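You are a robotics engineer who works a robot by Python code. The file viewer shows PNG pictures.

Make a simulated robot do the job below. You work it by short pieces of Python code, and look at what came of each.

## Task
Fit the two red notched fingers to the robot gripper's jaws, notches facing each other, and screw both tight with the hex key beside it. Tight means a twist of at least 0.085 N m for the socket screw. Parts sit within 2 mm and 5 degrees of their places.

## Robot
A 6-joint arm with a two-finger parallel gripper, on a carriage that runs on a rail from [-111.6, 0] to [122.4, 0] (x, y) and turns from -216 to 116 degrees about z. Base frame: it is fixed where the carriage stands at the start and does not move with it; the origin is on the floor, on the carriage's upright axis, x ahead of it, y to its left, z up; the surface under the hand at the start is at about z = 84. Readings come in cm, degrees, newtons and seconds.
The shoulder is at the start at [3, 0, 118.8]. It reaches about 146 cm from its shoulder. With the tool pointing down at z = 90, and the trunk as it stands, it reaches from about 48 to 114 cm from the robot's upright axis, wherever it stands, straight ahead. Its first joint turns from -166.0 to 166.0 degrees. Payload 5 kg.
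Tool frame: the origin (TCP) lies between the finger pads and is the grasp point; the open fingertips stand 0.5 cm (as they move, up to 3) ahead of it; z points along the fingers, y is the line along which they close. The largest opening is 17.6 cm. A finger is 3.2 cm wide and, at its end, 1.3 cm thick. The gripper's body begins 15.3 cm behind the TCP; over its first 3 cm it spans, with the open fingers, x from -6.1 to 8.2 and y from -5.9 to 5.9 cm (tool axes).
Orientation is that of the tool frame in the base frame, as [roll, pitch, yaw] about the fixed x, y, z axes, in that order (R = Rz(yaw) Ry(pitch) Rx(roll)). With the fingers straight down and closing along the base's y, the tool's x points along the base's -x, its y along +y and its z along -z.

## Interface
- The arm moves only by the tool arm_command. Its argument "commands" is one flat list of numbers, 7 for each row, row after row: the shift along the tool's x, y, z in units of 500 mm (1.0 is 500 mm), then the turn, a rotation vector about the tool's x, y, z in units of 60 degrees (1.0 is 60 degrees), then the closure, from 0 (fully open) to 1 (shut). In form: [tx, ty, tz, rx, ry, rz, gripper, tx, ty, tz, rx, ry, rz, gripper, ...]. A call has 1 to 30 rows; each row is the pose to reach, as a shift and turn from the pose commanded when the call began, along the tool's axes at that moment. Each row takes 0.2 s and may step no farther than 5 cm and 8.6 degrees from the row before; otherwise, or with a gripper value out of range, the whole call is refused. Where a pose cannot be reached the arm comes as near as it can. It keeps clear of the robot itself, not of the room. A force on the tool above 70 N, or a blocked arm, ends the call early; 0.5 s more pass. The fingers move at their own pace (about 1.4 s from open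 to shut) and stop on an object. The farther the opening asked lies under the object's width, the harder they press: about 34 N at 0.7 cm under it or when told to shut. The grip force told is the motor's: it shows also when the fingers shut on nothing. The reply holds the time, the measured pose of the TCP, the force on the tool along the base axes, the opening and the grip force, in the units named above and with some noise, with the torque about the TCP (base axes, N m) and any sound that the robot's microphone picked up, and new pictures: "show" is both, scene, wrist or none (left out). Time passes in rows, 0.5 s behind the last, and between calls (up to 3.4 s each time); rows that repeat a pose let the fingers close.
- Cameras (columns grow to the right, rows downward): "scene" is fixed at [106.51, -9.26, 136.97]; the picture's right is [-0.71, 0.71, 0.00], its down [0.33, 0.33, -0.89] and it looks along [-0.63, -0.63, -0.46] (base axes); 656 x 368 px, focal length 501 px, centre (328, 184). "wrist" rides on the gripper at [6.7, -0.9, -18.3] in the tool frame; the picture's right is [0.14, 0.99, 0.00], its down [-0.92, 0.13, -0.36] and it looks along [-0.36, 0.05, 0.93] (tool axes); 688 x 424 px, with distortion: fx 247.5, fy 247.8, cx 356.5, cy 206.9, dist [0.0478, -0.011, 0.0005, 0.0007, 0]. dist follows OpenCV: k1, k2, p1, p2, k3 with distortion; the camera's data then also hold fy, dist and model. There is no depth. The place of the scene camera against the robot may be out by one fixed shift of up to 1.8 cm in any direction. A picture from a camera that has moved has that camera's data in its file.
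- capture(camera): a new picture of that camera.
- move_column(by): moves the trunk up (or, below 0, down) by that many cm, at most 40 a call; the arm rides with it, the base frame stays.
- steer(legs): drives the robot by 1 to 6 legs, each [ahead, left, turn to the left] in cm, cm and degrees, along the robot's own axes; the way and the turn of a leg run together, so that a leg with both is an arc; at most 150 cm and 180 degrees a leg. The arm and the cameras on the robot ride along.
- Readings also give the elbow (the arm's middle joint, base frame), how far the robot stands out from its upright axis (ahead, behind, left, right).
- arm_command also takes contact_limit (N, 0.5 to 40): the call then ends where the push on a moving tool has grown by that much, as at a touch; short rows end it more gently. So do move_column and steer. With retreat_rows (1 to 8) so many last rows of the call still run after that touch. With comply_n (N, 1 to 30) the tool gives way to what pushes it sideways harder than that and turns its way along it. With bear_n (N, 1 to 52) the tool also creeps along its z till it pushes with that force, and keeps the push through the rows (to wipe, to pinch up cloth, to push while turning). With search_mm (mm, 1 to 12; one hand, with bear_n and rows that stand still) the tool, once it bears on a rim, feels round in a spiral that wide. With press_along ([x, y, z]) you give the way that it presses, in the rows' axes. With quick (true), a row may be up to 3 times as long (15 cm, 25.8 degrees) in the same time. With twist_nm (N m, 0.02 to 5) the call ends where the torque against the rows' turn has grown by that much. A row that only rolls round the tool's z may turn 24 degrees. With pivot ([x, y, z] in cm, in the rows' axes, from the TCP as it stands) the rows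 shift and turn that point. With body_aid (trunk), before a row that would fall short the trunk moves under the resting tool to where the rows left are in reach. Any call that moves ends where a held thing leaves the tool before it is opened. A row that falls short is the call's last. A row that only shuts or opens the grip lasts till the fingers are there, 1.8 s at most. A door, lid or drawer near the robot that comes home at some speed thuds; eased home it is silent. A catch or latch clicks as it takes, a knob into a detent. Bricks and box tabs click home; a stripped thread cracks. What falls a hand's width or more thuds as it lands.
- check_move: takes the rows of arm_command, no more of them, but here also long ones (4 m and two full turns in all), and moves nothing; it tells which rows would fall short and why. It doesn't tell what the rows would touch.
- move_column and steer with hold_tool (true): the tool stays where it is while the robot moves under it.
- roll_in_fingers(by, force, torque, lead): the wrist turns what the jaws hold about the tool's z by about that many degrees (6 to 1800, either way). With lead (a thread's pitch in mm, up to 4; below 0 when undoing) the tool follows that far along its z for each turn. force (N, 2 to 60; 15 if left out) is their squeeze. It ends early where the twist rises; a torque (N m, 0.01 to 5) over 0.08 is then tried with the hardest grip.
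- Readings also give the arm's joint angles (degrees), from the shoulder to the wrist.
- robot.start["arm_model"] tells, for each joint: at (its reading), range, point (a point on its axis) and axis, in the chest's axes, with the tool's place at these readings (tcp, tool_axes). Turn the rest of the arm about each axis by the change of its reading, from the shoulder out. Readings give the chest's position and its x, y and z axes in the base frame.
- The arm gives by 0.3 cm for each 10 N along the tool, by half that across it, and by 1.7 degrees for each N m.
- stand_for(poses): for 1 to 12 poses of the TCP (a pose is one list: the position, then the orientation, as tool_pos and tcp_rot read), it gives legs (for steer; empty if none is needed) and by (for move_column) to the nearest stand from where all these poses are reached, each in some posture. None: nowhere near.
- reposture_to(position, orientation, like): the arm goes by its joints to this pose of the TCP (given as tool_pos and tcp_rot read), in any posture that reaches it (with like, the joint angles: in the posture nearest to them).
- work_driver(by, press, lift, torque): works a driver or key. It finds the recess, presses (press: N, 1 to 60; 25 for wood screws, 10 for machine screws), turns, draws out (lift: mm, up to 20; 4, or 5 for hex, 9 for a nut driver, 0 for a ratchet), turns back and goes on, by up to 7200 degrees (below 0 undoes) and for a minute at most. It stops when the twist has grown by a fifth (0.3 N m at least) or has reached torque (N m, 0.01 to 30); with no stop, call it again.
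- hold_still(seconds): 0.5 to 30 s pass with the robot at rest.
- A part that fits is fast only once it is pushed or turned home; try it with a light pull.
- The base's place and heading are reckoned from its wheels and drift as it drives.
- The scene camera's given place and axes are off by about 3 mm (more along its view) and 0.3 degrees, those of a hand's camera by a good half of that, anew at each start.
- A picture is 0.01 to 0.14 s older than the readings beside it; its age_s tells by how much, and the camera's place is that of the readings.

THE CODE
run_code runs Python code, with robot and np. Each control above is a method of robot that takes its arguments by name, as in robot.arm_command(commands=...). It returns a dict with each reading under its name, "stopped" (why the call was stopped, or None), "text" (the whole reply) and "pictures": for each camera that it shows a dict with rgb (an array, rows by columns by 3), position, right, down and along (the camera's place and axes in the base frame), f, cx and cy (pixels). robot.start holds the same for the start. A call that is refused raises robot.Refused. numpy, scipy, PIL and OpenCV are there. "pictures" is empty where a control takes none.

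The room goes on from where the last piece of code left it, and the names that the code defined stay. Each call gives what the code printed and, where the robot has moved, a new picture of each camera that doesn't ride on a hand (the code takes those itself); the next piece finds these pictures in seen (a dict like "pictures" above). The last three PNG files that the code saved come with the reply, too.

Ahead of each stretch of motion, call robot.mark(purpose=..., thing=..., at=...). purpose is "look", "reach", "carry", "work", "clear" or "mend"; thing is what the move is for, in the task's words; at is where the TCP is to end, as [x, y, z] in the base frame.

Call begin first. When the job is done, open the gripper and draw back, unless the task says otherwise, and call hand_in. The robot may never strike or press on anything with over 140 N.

Request:
begin()

```text
The code runs in /workdir/runs/start0.
time_s: 0.0
tool_pos: [10.51, -75.73, 115.03]
tcp_rot: [180.0, 0.1, -179.9]
contact_force: [-0.9, 0.0, -0.7]
ft_torque: [-0.02, 0.01, 0.0]
finger_gap: 17.56
grasp_force: 0.0
joint angles: [84.4, 29.5, 0.0, 97.6, 0.0, 52.9, -84.4]
elbow: [6.36, -35.82, 173.01]
trunk travel left (down, up): [-15.5, 19.5]
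robot x, y, heading: [-0.06, -0.29, 0.3]
stands out: [145.4, 134.6, 35.9, 87.8]
chest position: [-0.03, 0.01, 118.72]
chest axes: [[1.0, 0.0, 0.0], [0.0, 1.0, 0.0], [0.0, 0.0, 1.0]]
at 0 s; pictures: scene
```

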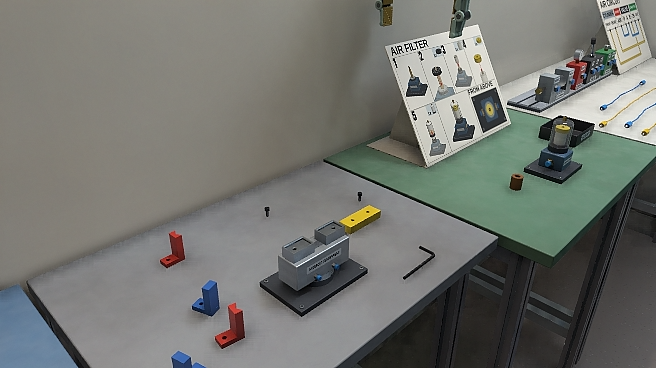

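```python
import numpy as np, cv2, json
from PIL import Image
s=robot.start
for k,v in s.items():
    if k not in('pictures',): print(k, v)
for k,p in s['pictures'].items():
    print(k,{a:(b if a!='rgb' else b.shape) for a,b in p.items()})
r=robot.capture(camera='wrist')
print(r['text'])
p=r['pictures']['wrist']; print({a:(b if a!='rgb' else b.shape) for a,b in p.items()})
Image.fromarray(p['rgb']).resize((1376,848),Image.LANCZOS).save('w.png')
sc=s['pictures']['scene']
Image.fromarray(sc['rgb']).crop((130,170,470,368)).resize((1700,990),Image.LANCZOS).save('s.png')
```

```text
stopped None
text time_s: 0.0
tool_pos: [10.51, -75.73, 115.03]
tcp_rot: [180.0, 0.1, -179.9]
contact_force: [-0.9, 0.0, -0.7]
ft_torque: [-0.02, 0.01, 0.0]
finger_gap: 17.56
grasp_force: 0.0
joint angles: [84.4, 29.5, 0.0, 97.6, 0.0, 52.9, -84.4]
elbow: [6.36, -35.82, 173.01]
trunk travel left (down, up): [-15.5, 19.5]
robot x, y, heading: [-0.06, -0.29, 0.3]
stands out: [145.4, 134.6, 35.9, 87.8]
chest position: [-0.03, 0.01, 118.72]
chest axes: [[1.0, 0.0, 0.0], [0.0, 1.0, 0.0], [0.0, 0.0, 1.0]]
time_s 0.0
tool_pos [10.51, -75.73, 115.03]
tcp_rot [180.0, 0.1, -179.9]
contact_force [-0.9, 0.0, -0.7]
ft_torque [-0.02, 0.01, 0.0]
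finger_gap 17.56
grasp_force 0.0
joint angles [84.4, 29.5, 0.0, 97.6, 0.0, 52.9, -84.4]
elbow [6.36, -35.82, 173.01]
trunk travel left (down, up) [-15.5, 19.5]
robot x, y, heading [-0.06, -0.29, 0.3]
stands out [145.4, 134.6, 35.9, 87.8]
chest position [-0.03, 0.01, 118.72]
chest axes [[1.0, 0.0, 0.0], [0.0, 1.0, 0.0], [0.0, 0.0, 1.0]]
arm_model {'at': [84.36, 29.53, 0.0, 97.6, -0.01, 52.87, -84.35], 'range': [[-164.0, 164.0], [-84.0, 118.0], [0.0, 0.0], [2.0, 147.0], [-164.0, 164.0], [-115.0, 115.0], [-172.0, 172.0]], 'point': [[3.0, 0.0, -17.8], [3.0, 0.0, 0.0], [3.94, -9.56, 16.96], [6.53, -35.76, 54.31], [7.98, -50.4, 48.81], [10.49, -75.78, 29.5], [10.49, -75.78, 22.5]], 'axis': [[0.0, 0.0, -1.0], [0.9952, 0.0983, 0.0], [0.0, 0.0, 0.0], [0.9952, 0.0983, 0.0], [0.0784, -0.7934, -0.6036], [0.9951, 0.0984, -0.0001], [-0.0001, -0.0001, -1.0]], 'slides': [False, False, False, False, False, False, False], 'tcp': [10.49, -75.79, -3.8], 'tool_axes': [[-1.0, 0.0, 0.0001], [0.0, 1.0, -0.0001], [-0.0001, -0.0001, -1.0]]}
scene {'position': array([106.51,  -9.26, 136.97]), 'right': array([-0.7053,  0.7089,  0.    ]), 'down': array([ 0.3269,  0.3252, -0.8874]), 'along': array([-0.6291, -0.6258, -0.4611]), 'f': 500.6, 'cx': 328.0, 'cy': 184.0, 'age_s': 0.116, 'rgb': (368, 656, 3)}
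wrist {'position': array([  3.91, -76.88, 133.33]), 'right': array([-1.381e-01,  9.904e-01, -1.000e-04]), 'down': array([0.9231, 0.1287, 0.3623]), 'along': array([ 0.3589,  0.0499, -0.9321]), 'f': 247.5, 'cx': 356.5, 'cy': 206.9, 'fy': 247.8, 'dist': array([ 0.0478, -0.011 ,  0.0005,  0.0007,  0.    ]), 'model': 'radial', 'age_s': 0.031, 'rgb': (424, 688, 3)}
taken
{'position': array([  3.91, -76.88, 133.33]), 'right': array([-1.381e-01,  9.904e-01, -1.000e-04]), 'down': array([0.9231, 0.1287, 0.3623]), 'along': array([ 0.3589,  0.0499, -0.9321]), 'f': 247.5, 'cx': 356.5, 'cy': 206.9, 'fy': 247.8, 'dist': array([ 0.0478, -0.011 ,  0.0005,  0.0007,  0.    ]), 'model': 'radial', 'age_s': 0.031, 'rgb': (424, 688, 3)}
at 0 s; pictures: w.png, s.png
```

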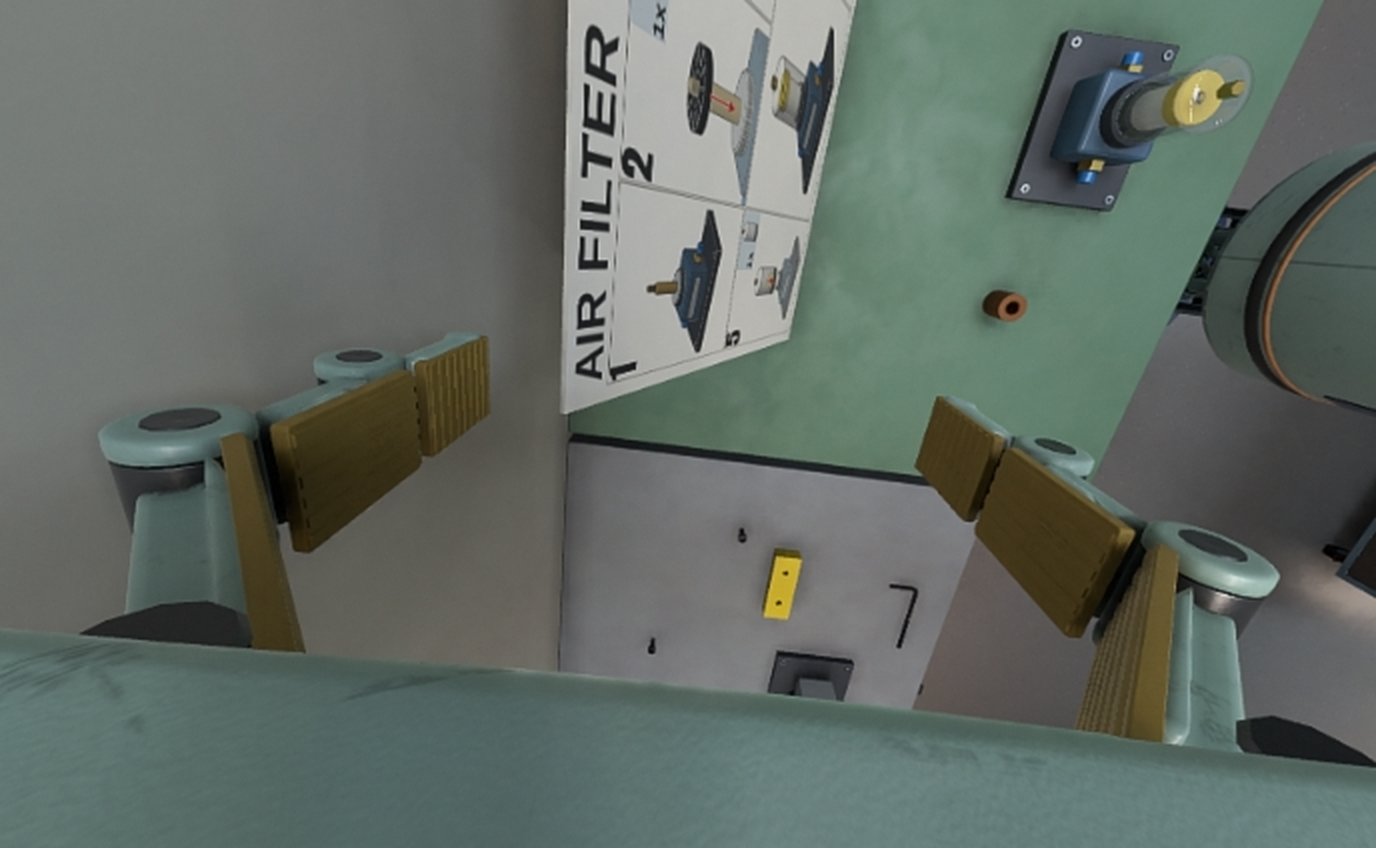

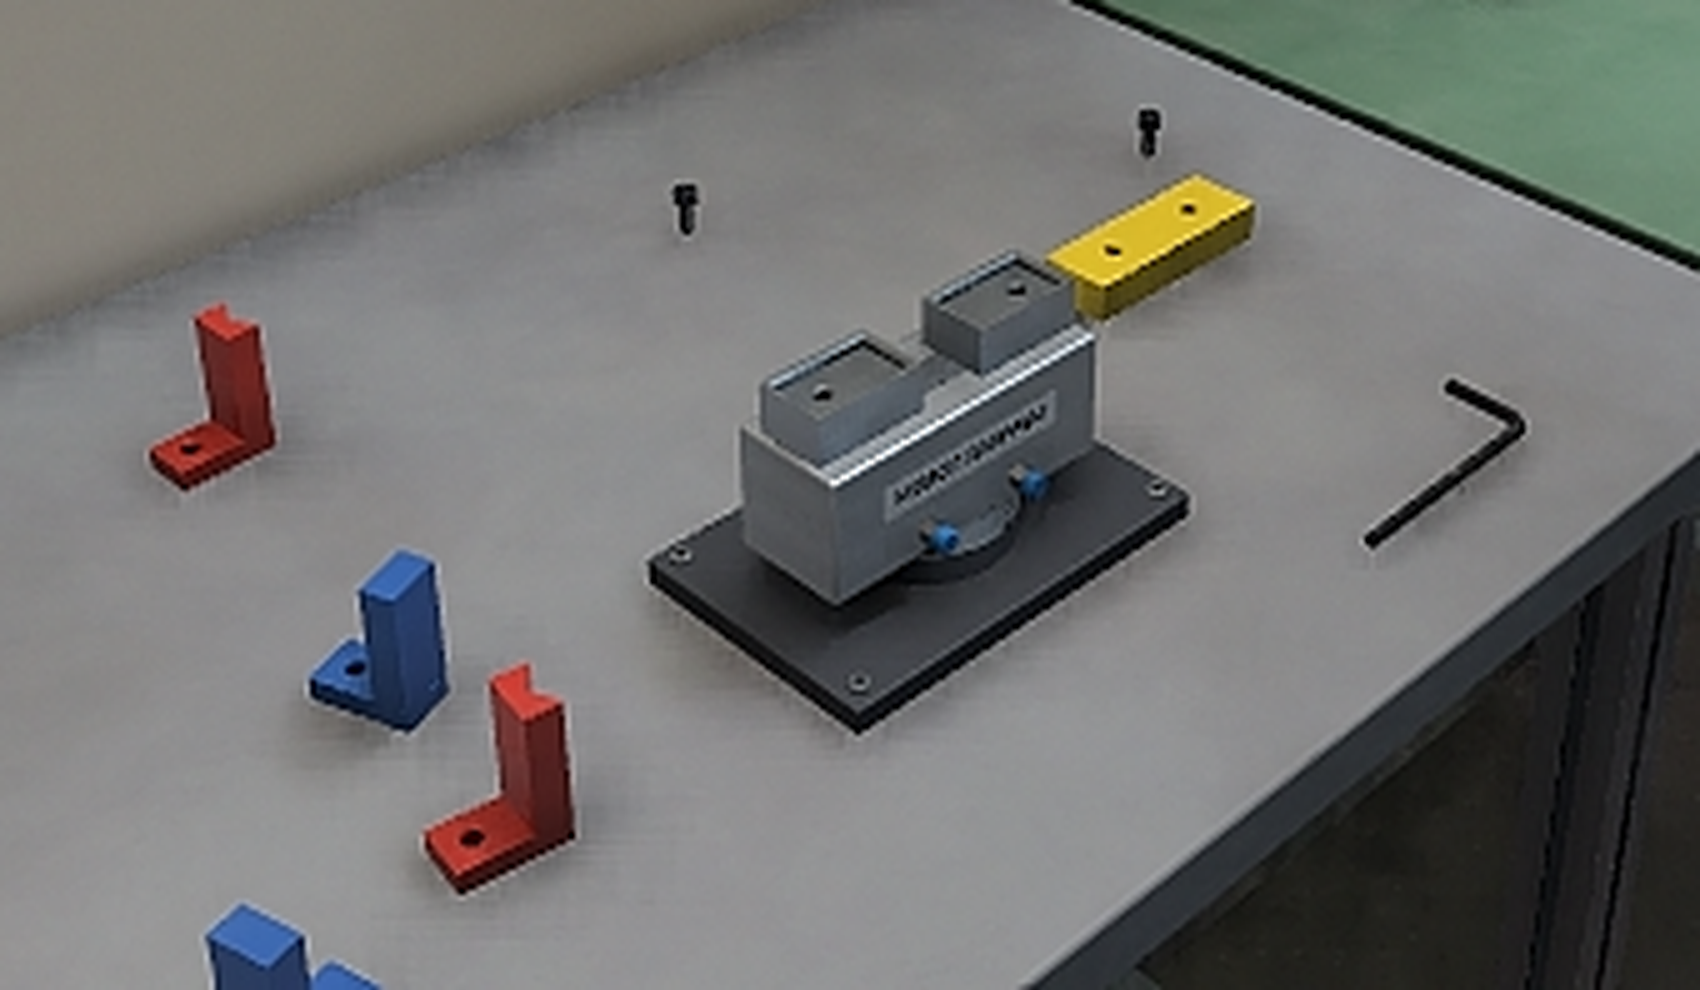

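```python
from scipy.spatial.transform import Rotation as Rot
def cap(cam,n=1):
    ps=[robot.capture(camera=cam)['pictures'][cam] for _ in range(n)]
    p=dict(ps[-1]); p['rgb']=np.mean([q['rgb'].astype(float) for q in ps],0).round().astype(np.uint8)
    for k in('position','right','down','along'): p[k]=np.mean([q[k] for q in ps],0)
    return p
def K(p): return np.array([[p['f'],0,p['cx']],[0,p.get('fy',p['f']),p['cy']],[0,0,1.]])
def RC(p): return np.array([p['right'],p['down'],p['along']],float)
def ray(p,uv):
    n=cv2.undistortPoints(np.array([[uv]],float),K(p),np.array(p.get('dist',np.zeros(5)),float))[0,0]
    d=RC(p).T@np.array([n[0],n[1],1]); return np.array(p['position'],float),d/np.linalg.norm(d)
def onz(p,uv,z):
    o,d=ray(p,uv); return o+d*(z-o[2])/d[2]
def proj(p,X):
    X=np.atleast_2d(np.array(X,float)); c=(X-p['position'])@RC(p).T
    return cv2.projectPoints(c,np.zeros(3),np.zeros(3),K(p),np.array(p.get('dist',np.zeros(5)),float))[0][:,0]
def tri(obs):
    A=np.zeros((3,3));b=np.zeros(3)
    for p,uv in obs:
        o,d=ray(p,uv);M=np.eye(3)-np.outer(d,d);A+=M;b+=M@o
    X=np.linalg.solve(A,b)
    return X,[np.round(proj(p,X)[0]-uv,1) for p,uv in obs]
def zoom(p,box,k,name,pts=None,lines=None,grid=True,gamma=1):
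    x0,y0,x1,y1=box
    a=p['rgb'][y0:y1,x0:x1]
    if gamma!=1: a=(255*(a/255.)**gamma).astype(np.uint8)
    im=cv2.resize(a,None,fx=k,fy=k,interpolation=cv2.INTER_CUBIC)
    f=lambda q:(int(round((q[0]-x0+.5)*k)),int(round((q[1]-y0+.5)*k)))
    if grid:
        st=10 if k>=6 else 20 if k>=3 else 50
        for x in range((x0//st+1)*st,x1,st):
            cv2.line(im,(f((x,0))[0],0),(f((x,0))[0],10),(255,255,0),1);cv2.putText(im,str(x),(f((x,0))[0]-14,24),0,.45,(255,255,0),1)
        for y in range((y0//st+1)*st,y1,st):
            cv2.line(im,(0,f((0,y))[1]),(10,f((0,y))[1]),(255,255,0),1);cv2.putText(im,str(y),(12,f((0,y))[1]+4),0,.45,(255,255,0),1)
    if pts is not None:
        for q in pts: cv2.circle(im,f(q),3,(0,255,0),1)
    if lines is not None:
        for a_,b_ in lines: cv2.line(im,f(a_),f(b_),(0,255,0),1,cv2.LINE_AA)
    Image.fromarray(im).save(name)
np.set_printoptions(precision=3,suppress=True)
S0=cap('scene',8);W0=cap('wrist',8)
print(robot.capture(camera='scene')['text'])
zoom(S0,(250,180,450,325),8,'s.png')
zoom(W0,(310,250,480,360),8,'w.png')
zoom(S0,(145,220,265,368),8,'s2.png')
```

```text
taken
at 0 s; pictures: s.png, w.png, s2.png
```

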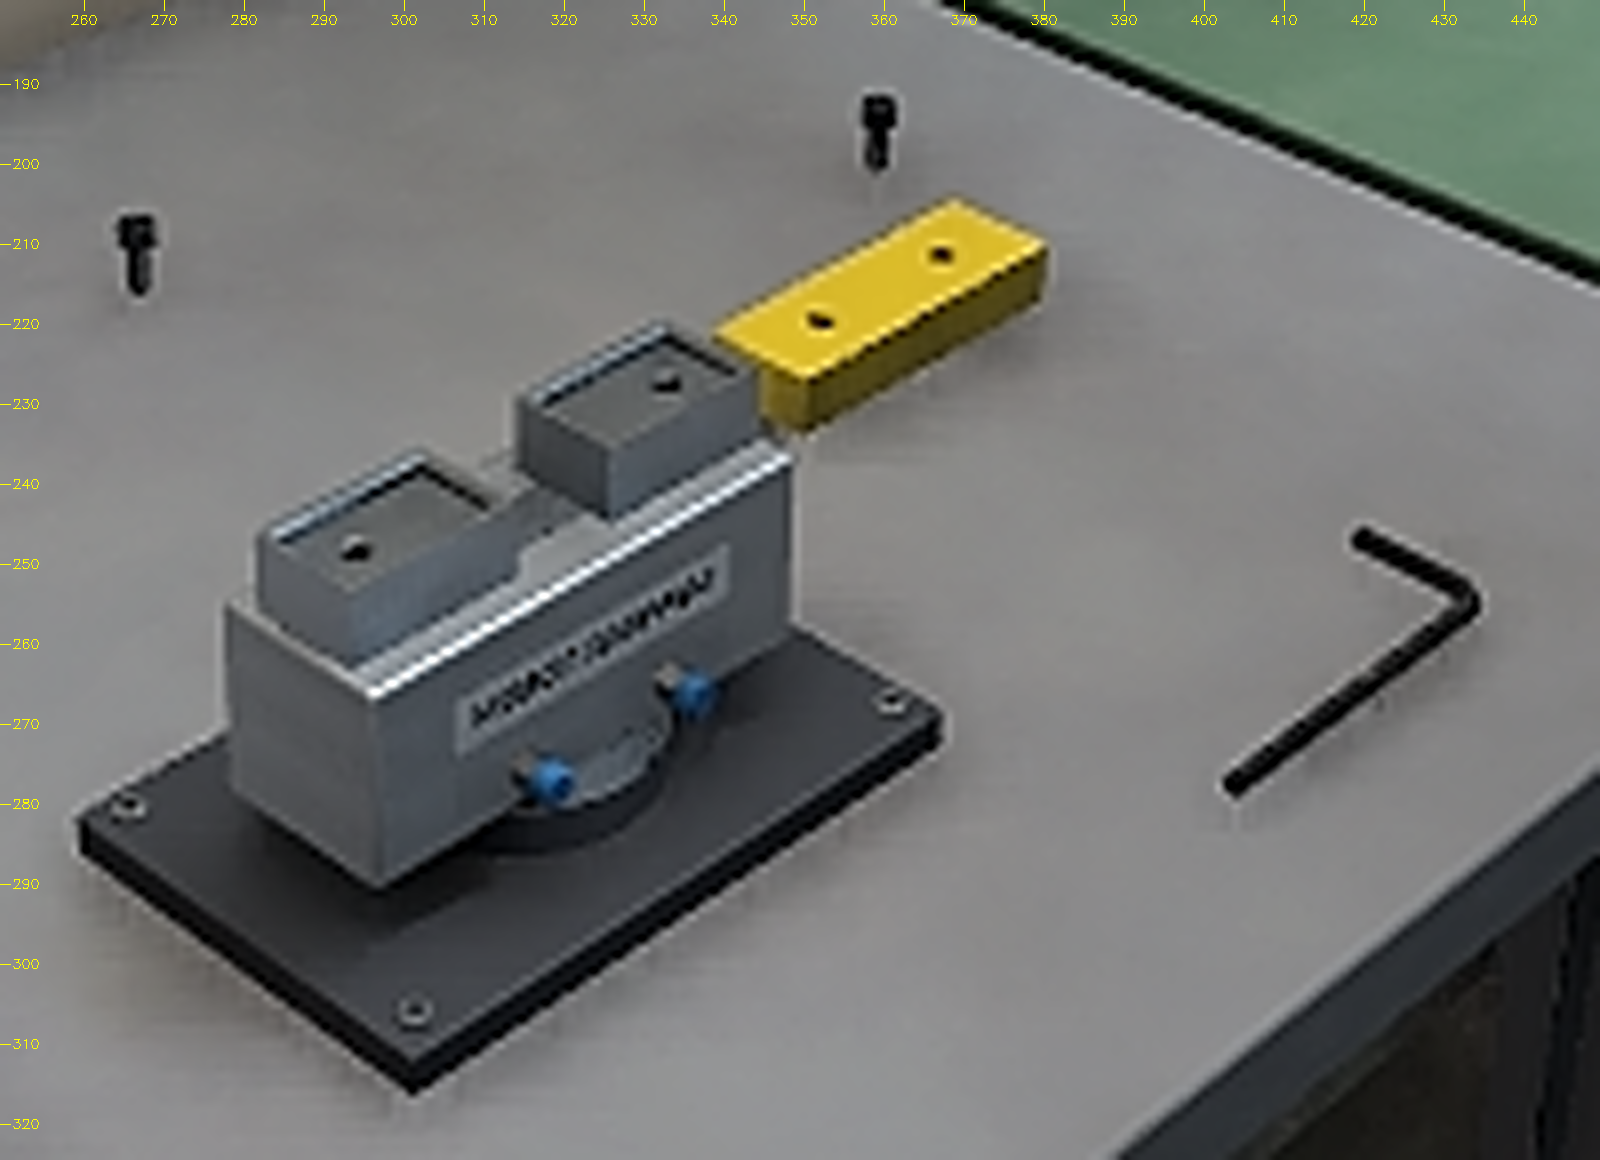

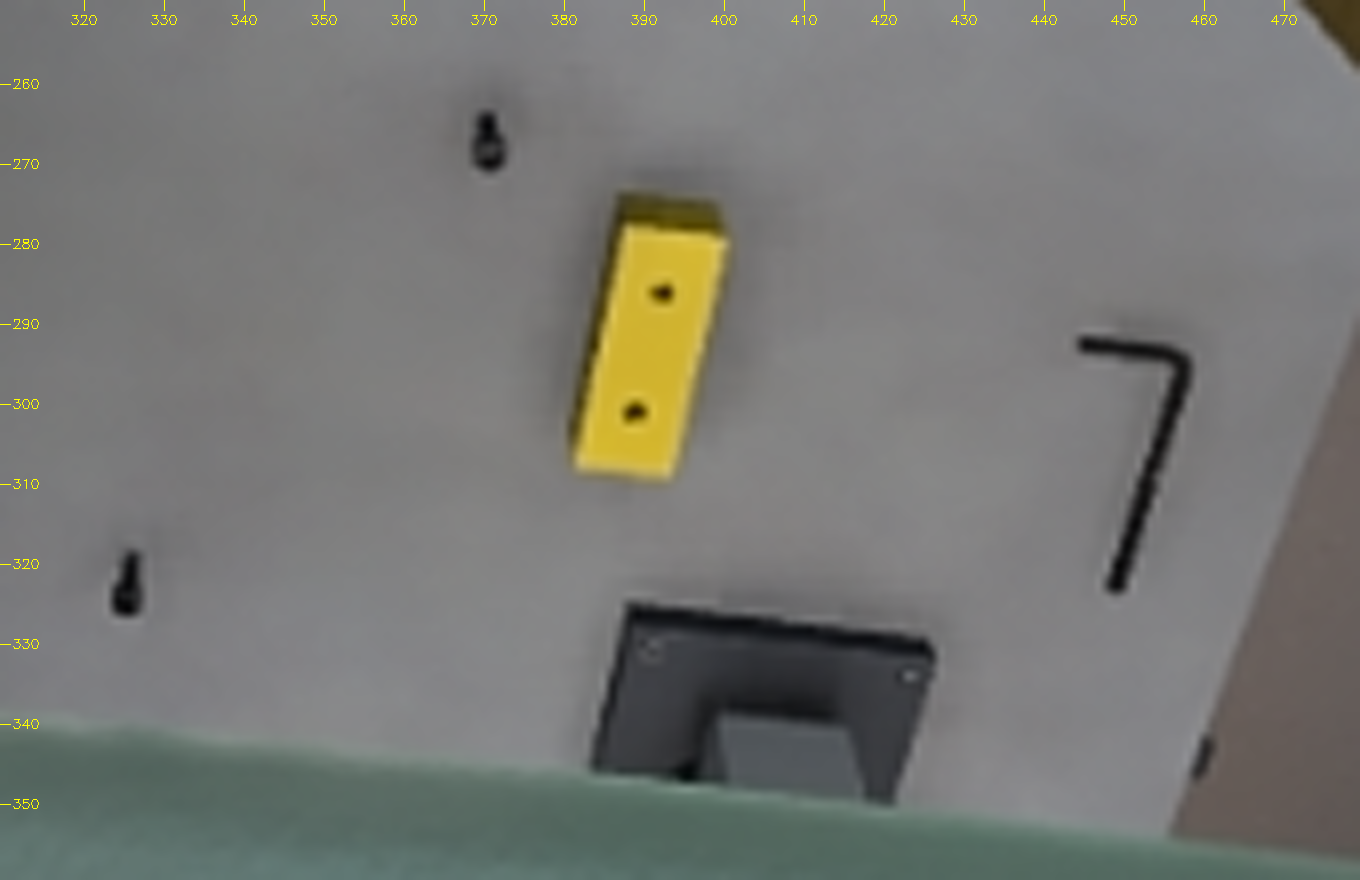

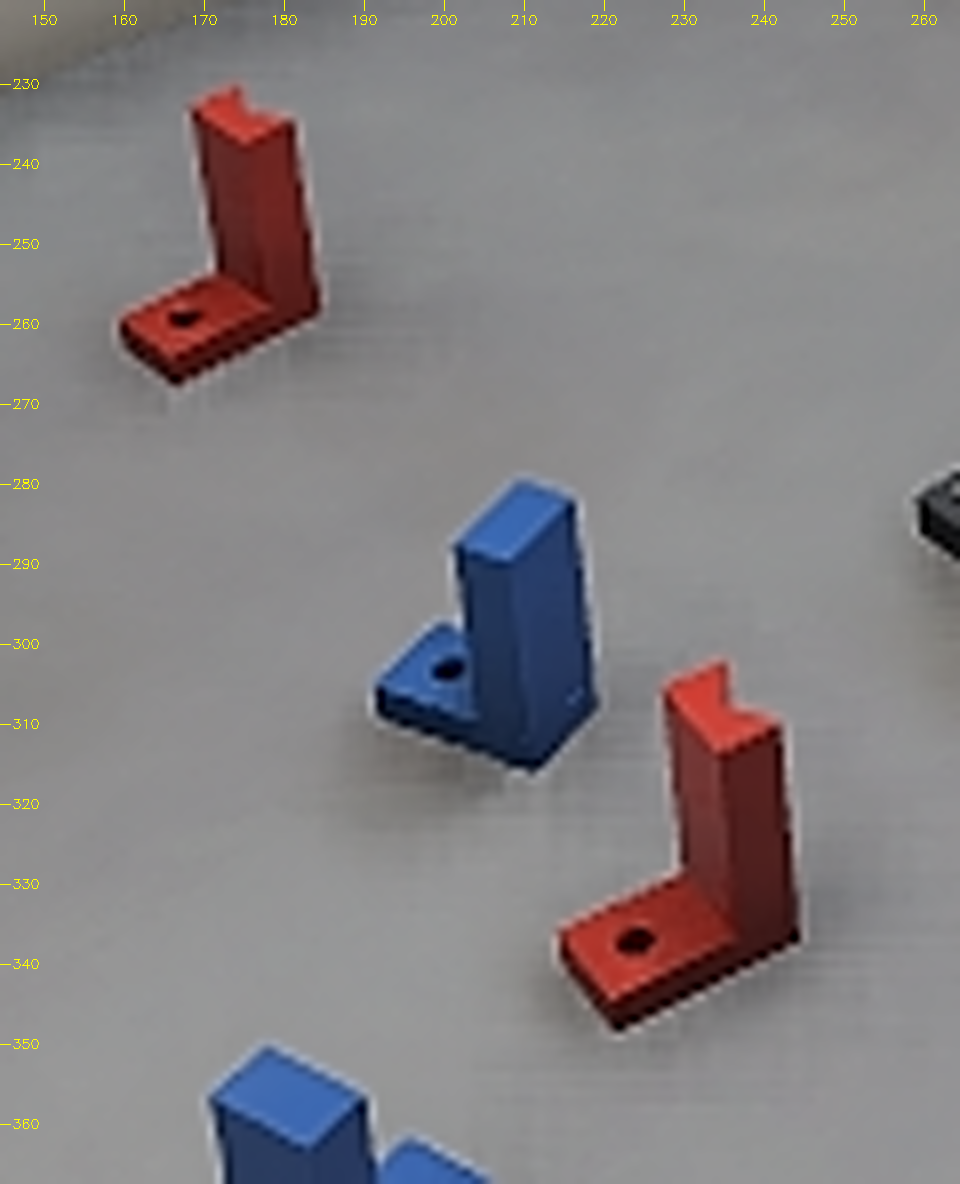

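```python
pairs={'yh1':((367,211.3),(392.3,286.1)),'yh2':((352,219.6),(388.8,300.9)),'keytip':((403.6,277.8),(448.9,323)),'keyshort':((419.3,246.6),(444.5,292.5)),
'keybend':((434.5,254),(458,294)),'s1foot':((359.1,200.2),(370.4,264.3)),'s1head':((359.3,192.3),(370.6,268.7)),'s2foot':((266.9,215.8),(326,319)),'s2head':((266.5,207.3),(325.3,325)),'bolt':((360.8,267),(423.3,333.8)),'ycorner':((380.3,210),(400.6,279)),'ycorner2':((350,226.6),(393.3,309.3))}
for k,(a,b) in pairs.items(): print(k,*tri([(S0,a),(W0,b)]))
```

```text
yh1 [ 40.381 -63.747  86.467] [array([1.5, 0.4]), array([-1.2,  0.6])]
yh2 [ 44.734 -63.768  86.411] [array([1.6, 0.5]), array([-1.2,  0.7])]
keytip [ 50.445 -47.103  84.901] [array([1.1, 0.2]), array([-0.7,  0.2])]
keyshort [ 41.345 -50.572  85.016] [array([0.6, 0.1]), array([-0.5,  0.1])]
keybend [ 41.299 -47.317  85.   ] [array([0.7, 0. ]), array([-0.5,  0.1])]
s1foot [ 36.24  -69.45   85.059] [array([1.5, 0.5]), array([-1.3,  0.7])]
s1head [ 36.157 -69.525  86.89 ] [array([1.6, 0.5]), array([-1.3,  0.7])]
s2foot [ 54.011 -78.1    84.937] [array([2.2, 1.3]), array([-1.7,  1.4])]
s2head [ 53.964 -78.074  86.864] [array([2.4, 1.5]), array([-1.8,  1.5])]
bolt [ 54.116 -53.156  85.787] [array([2. , 0.5]), array([-1.2,  0.6])]
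ycorner [ 38.142 -62.234  86.482] [array([1.4, 0.3]), array([-1.1,  0.5])]
ycorner2 [ 46.952 -62.267  86.492] [array([1.6, 0.5]), array([-1.1,  0.6])]
at 0 s; pictures: none, as the robot has not moved
```

```python
zt=84.8
for k,uv in {'R1 footcorner':(221.7,348.5),'R1 heel':(244.6,336.7),'R1 footleft':(214.7,339.5),'R2 footcorner':(166.5,267.6),'R2 heel':(184.6,258),'R2 left':(159.8,262),'B1':(211,316),'B1b':(219,308),'B1c':(191.8,309),'plate near':(301,316.3),'plate left':(259.6,285.7),'plate right':(367.2,272.3)}.items(): print(k,onz(S0,uv,zt))
for k,uv in {'tblcorner':(497,237),'tblfront':(340,367),'tblback':(324,162),'tblback2':(26,282),'tblleft':(84,367)}.items(): print(k,onz(S0,uv,zt))
def height(p,uvb,zb,uvt):
    B=onz(p,uvb,zb);o,d=ray(p,uvt);t=np.dot(B[:2]-o[:2],d[:2])/np.dot(d[:2],d[:2]);return o+d*t
print('R1 top',height(S0,(244.6,336.7),zt,(242,309.8)))
print('R1 foot',height(S0,(221.7,348.5),zt,(221.4,344.5)))
print('R2 top',height(S0,(184.6,258),zt,(181.3,234.7)))
print('B2 top',onz(S0,(180,356),89.8))
for z in(91,92,93):print(z,onz(S0,(294,248.4),z),onz(S0,(332.9,227.6),z))
print(robot.stand_for(poses=[[60,-58,95,180,0,180],[75,-57,88,180,0,180],[69,-78,88,180,0,0],[36,-69,86,180,0,180],[45,-47,86,180,0,180]]))
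import inspect
print([a for a in dir(robot) if not a.startswith('_')])
```

```text
R1 footcorner [ 80.733 -55.661  84.8  ]
R1 heel [ 77.146 -55.222  84.8  ]
R1 footleft [ 80.457 -57.782  84.8  ]
R2 footcorner [ 76.801 -77.775  84.8  ]
R2 heel [ 73.149 -78.035  84.8  ]
R2 left [ 76.813 -80.052  84.8  ]
B1 [ 78.135 -62.229  84.8  ]
B1b [ 76.28  -62.862  84.8  ]
B1c [ 79.337 -65.617  84.8  ]
plate near [ 68.661 -52.615  84.8  ]
plate left [ 68.58  -62.668  84.8  ]
plate right [ 53.576 -52.586  84.8  ]
tblcorner [ 28.253 -42.35   84.8  ]
tblfront [ 71.541 -41.799  84.8  ]
tblback [ 27.677 -89.073  84.8  ]
tblback2 [ 95.036 -90.602  84.8  ]
tblleft [ 95.497 -65.877  84.8  ]
R1 top [ 77.128 -55.21   89.762]
R1 foot [ 80.706 -55.646  85.54 ]
R2 top [ 73.083 -78.003  89.661]
B2 top [ 87.527 -53.822  89.8  ]
91 [ 63.426 -59.773  91.   ] [ 54.636 -59.683  91.   ]
92 [ 64.363 -58.674  92.   ] [ 55.765 -58.586  92.   ]
93 [ 65.301 -57.575  93.   ] [ 56.893 -57.489  93.   ]
{'stopped': None, 'text': 'legs: [[22.47, 0.01, 0.0]]\nby: 0.0', 'legs': [[22.47, 0.01, 0.0]], 'by': 0.0, 'pictures': {}}
['Refused', 'start']
at 0 s; pictures: scene
```

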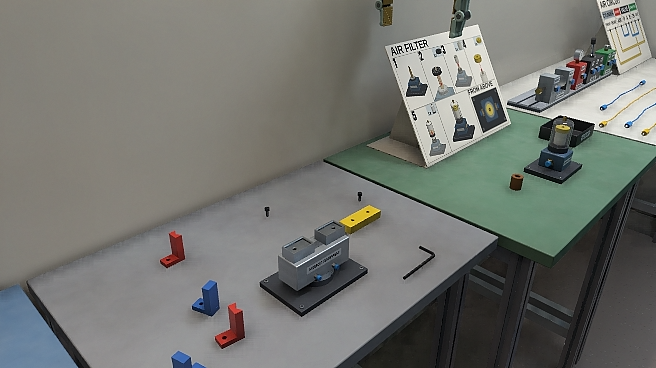

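```python
from scipy.spatial.transform import Slerp
def RY(yaw): return Rot.from_euler('xyz',[180,0,yaw],degrees=True)
def G(gap): return float(np.clip(1-gap/17.6,0,1))
CMD={'p':np.array([10.5,-75.75,115.0]),'R':RY(180),'g':0.0}
LOG=[]
def rows_of(poses,base=None):
    b=base or CMD; out=[]
    for p,R,g in poses:
        out+=list(b['R'].inv().apply(np.array(p)-b['p'])/50)+list((b['R'].inv()*R).as_rotvec(degrees=True)/60)+[g]
    return [float(x) for x in out]
def path(wps,vs=3.5,vr=7.5,blend=0.0,nmin=2,ease=True):
    # wps: list of (p,R,g); smooth polyline from CMD
    P=[CMD['p']]+[np.array(w[0],float) for w in wps];Rs=[CMD['R']]+[w[1] for w in wps];gs=[CMD['g']]+[w[2] for w in wps]
    d=[max(np.linalg.norm(P[i+1]-P[i])/vs,np.degrees((Rs[i].inv()*Rs[i+1]).magnitude())/vr,1e-3) for i in range(len(wps))]
    T=np.r_[0,np.cumsum(d)];tot=T[-1]
    n=max(nmin,int(np.ceil(tot+(2 if ease else 0))))
    v=np.ones(n)
    if ease and n>=5: v[0]=v[-1]=.33;v[1]=v[-2]=.7
    elif ease and n>=3: v[0]=v[-1]=.5
    ts=np.cumsum(v)/v.sum()*tot
    sl=Slerp(T,Rot.concatenate(Rs));P=np.array(P)
    f=lambda t:np.array([np.interp(t,T,P[:,j]) for j in range(3)])
    out=[]
    for t in ts:
        t=min(t,tot);b=min(blend,t,tot-t)
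        p=np.mean([f(u) for u in np.linspace(t-b,t+b,9)],0)
        out.append((p,sl(t),float(np.interp(t,T,gs))))
    return out
def brief(r):
    print({k:r.get(k) for k in('stopped','time_s','tool_pos','tcp_rot','contact_force','ft_torque','finger_gap','grasp_force','joint angles')})
def run(poses,full=False,**kw):
    r=robot.arm_command(commands=rows_of(poses),**kw)
    LOG.append(r)
    if r['stopped'] is None and 'bear_n' not in kw and 'comply_n' not in kw:
        CMD.update(p=np.array(poses[-1][0],float),R=poses[-1][1],g=poses[-1][2])
    else:
        CMD.update(p=np.array(r['tool_pos'],float),R=poses[-1][1],g=poses[-1][2]); full=True
    if full: print(r['text'])
    else: brief(r)
    print(' meas-cmd',np.array(r['tool_pos'])-CMD['p'],(Rot.from_euler('xyz',r['tcp_rot'],degrees=True)*CMD['R'].inv()).as_rotvec(degrees=True))
    return r
def chk(poses): print(robot.check_move(commands=rows_of(poses))['text'])
chk([((57,-62.3,104),RY(50),.7),((77.7,-56.4,90),RY(-7),.7),((63,-57.6,100),RY(0),.7),((73.7,-79,100),RY(3),.7),((73.7,-79,90),RY(3),.7),((65,-66,106),RY(90),.7),((59,-57.6,100),RY(180),.7),((36,-69.5,88),RY(180),.7)])
Rk=Rot.from_euler('y',-35,degrees=True)*RY(0)
print(Rk.as_matrix())
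chk([((40,-55,104),RY(50),.7),((44,-47,95),Rk,.7),((42,-47,88),Rk,.7)])
```

```text
would fall short: row 2, 3 (row 2: joint 6 at its end (1 is at the shoulder); short by 3.0 cm and 38.0 degrees; another posture of the arm reaches the last pose; with body_aid the robot looks for a place from which the rows are in reach)
[[ 0.819 -0.     0.574]
 [ 0.    -1.    -0.   ]
 [ 0.574  0.    -0.819]]
every row is in reach
at 0 s; pictures: scene
```

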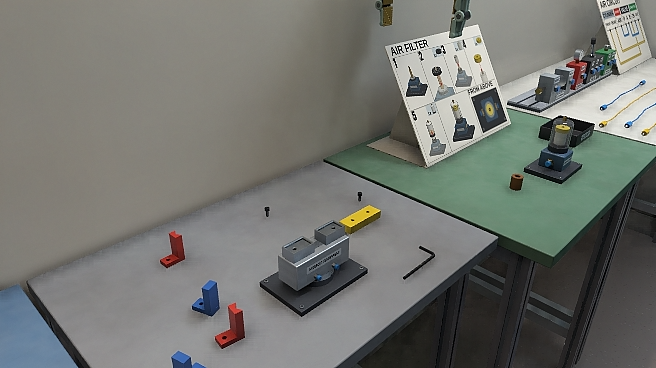

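```python
robot.mark(purpose='reach',thing='first red notched finger',at=[77.7,-56.4,90])
ps=path([((30,-70,113),RY(125),G(11)),((57,-62.3,101),RY(50),G(4.6))],blend=3)
print(len(ps))
r=run(ps)
W1=cap('wrist',6);S1=cap('scene',6)
zoom(W1,(0,0,688,424),2,'w.png')
print(W1['position'])
```

```text
20
{'stopped': None, 'time_s': 4.7, 'tool_pos': [57.07, -62.39, 100.95], 'tcp_rot': [-179.9, 0.0, 50.0], 'contact_force': [-0.4, -0.6, -0.1], 'ft_torque': [-0.05, 0.0, 0.02], 'finger_gap': 4.54, 'grasp_force': 0.1, 'joint angles': [49.1, 41.3, 0.0, 94.0, 0.0, 44.7, 80.9]}
 meas-cmd [ 0.07 -0.09 -0.05] [0.064 0.077 0.   ]
[ 60.78 -56.73 119.22]
at 5 s; pictures: scene, w.png
```

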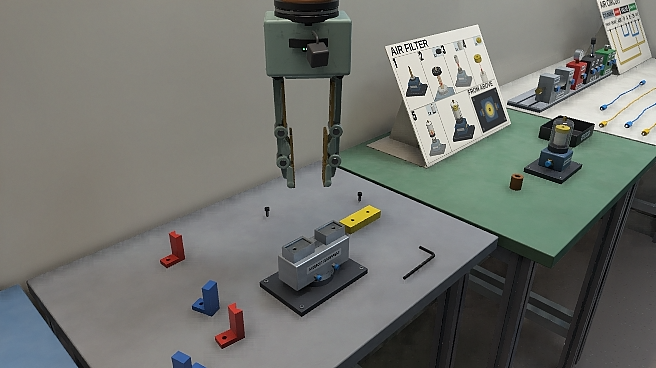

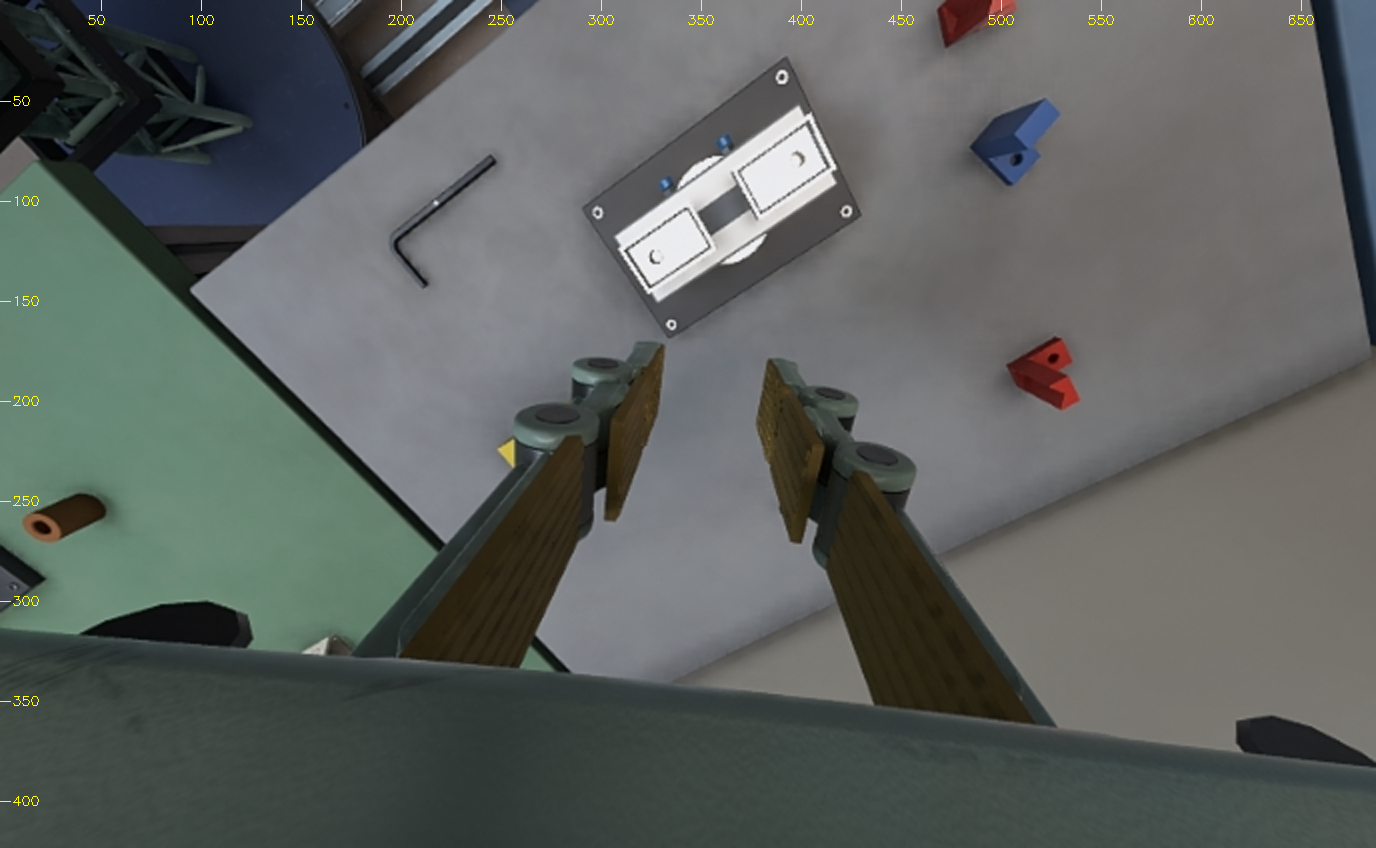

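```python
zoom(W1,(285,20,440,175),8,'a.png')
zoom(W1,(290,160,430,280),8,'b.png')
zoom(S1,(265,120,355,200),12,'c.png')
```

```text
at 5 s; pictures: a.png, b.png, c.png
```

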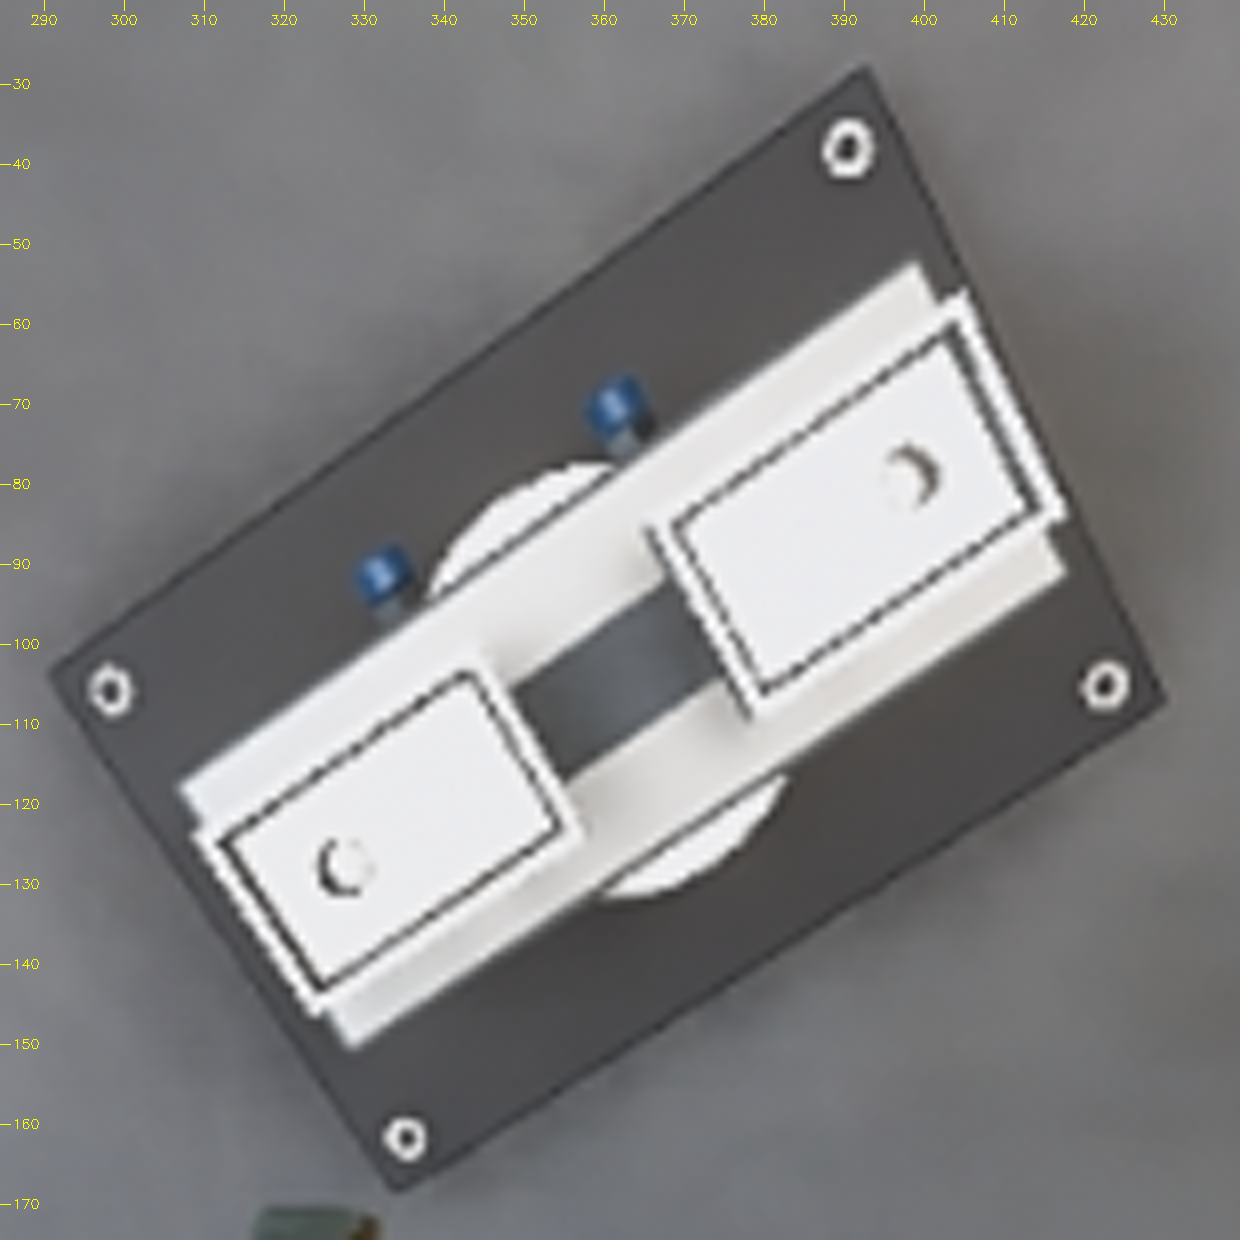

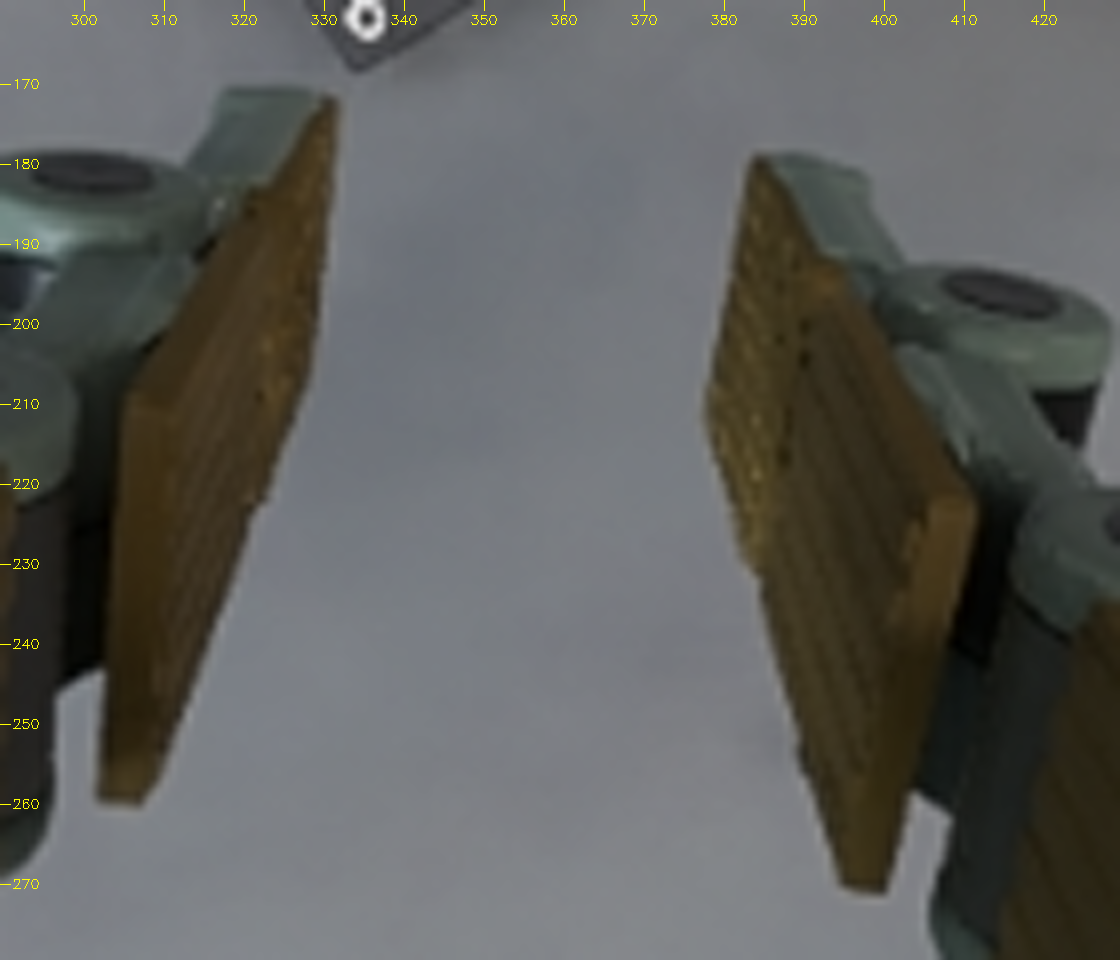

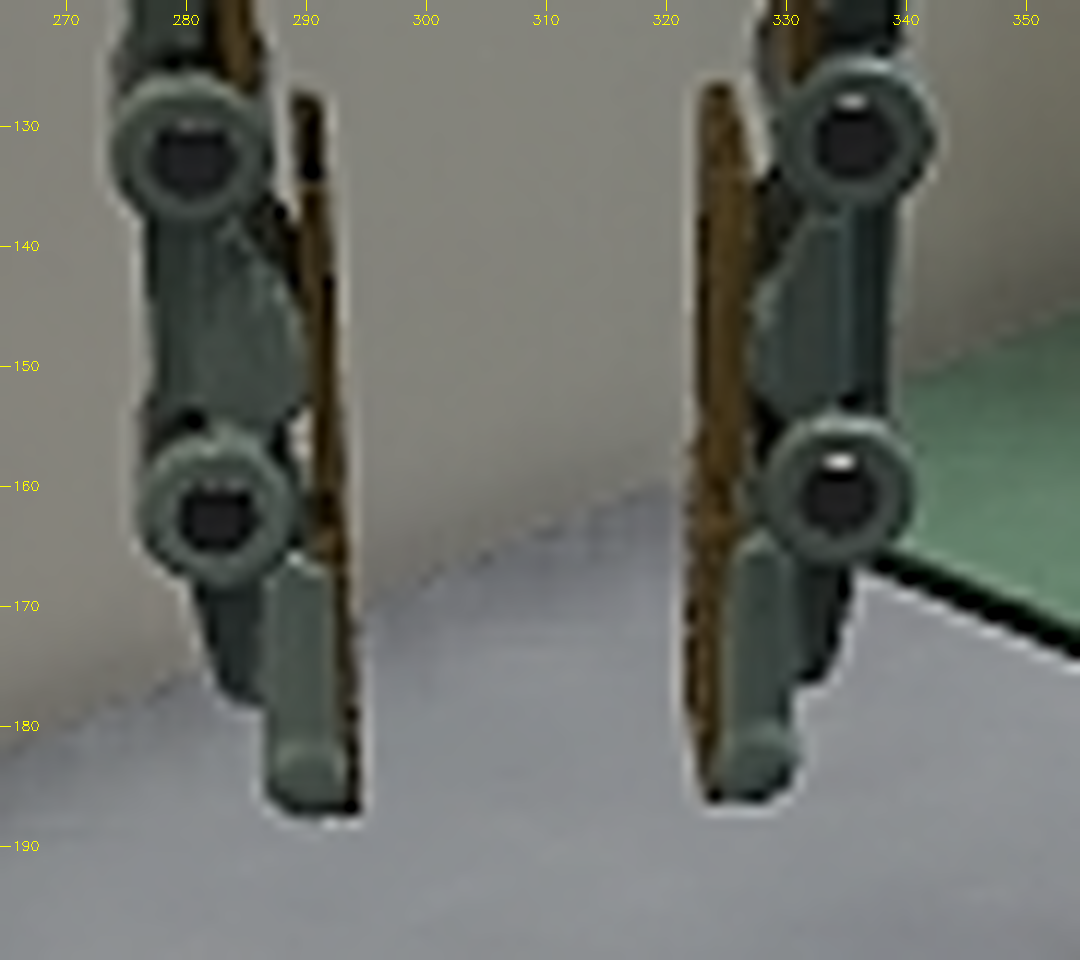

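```python
zoom(W1,(185,70,260,150),12,'a.png')
zoom(W1,(490,160,550,210),16,'b.png')
zoom(W1,(455,0,540,100),10,'c.png')
```

```text
at 5 s; pictures: a.png, b.png, c.png
```

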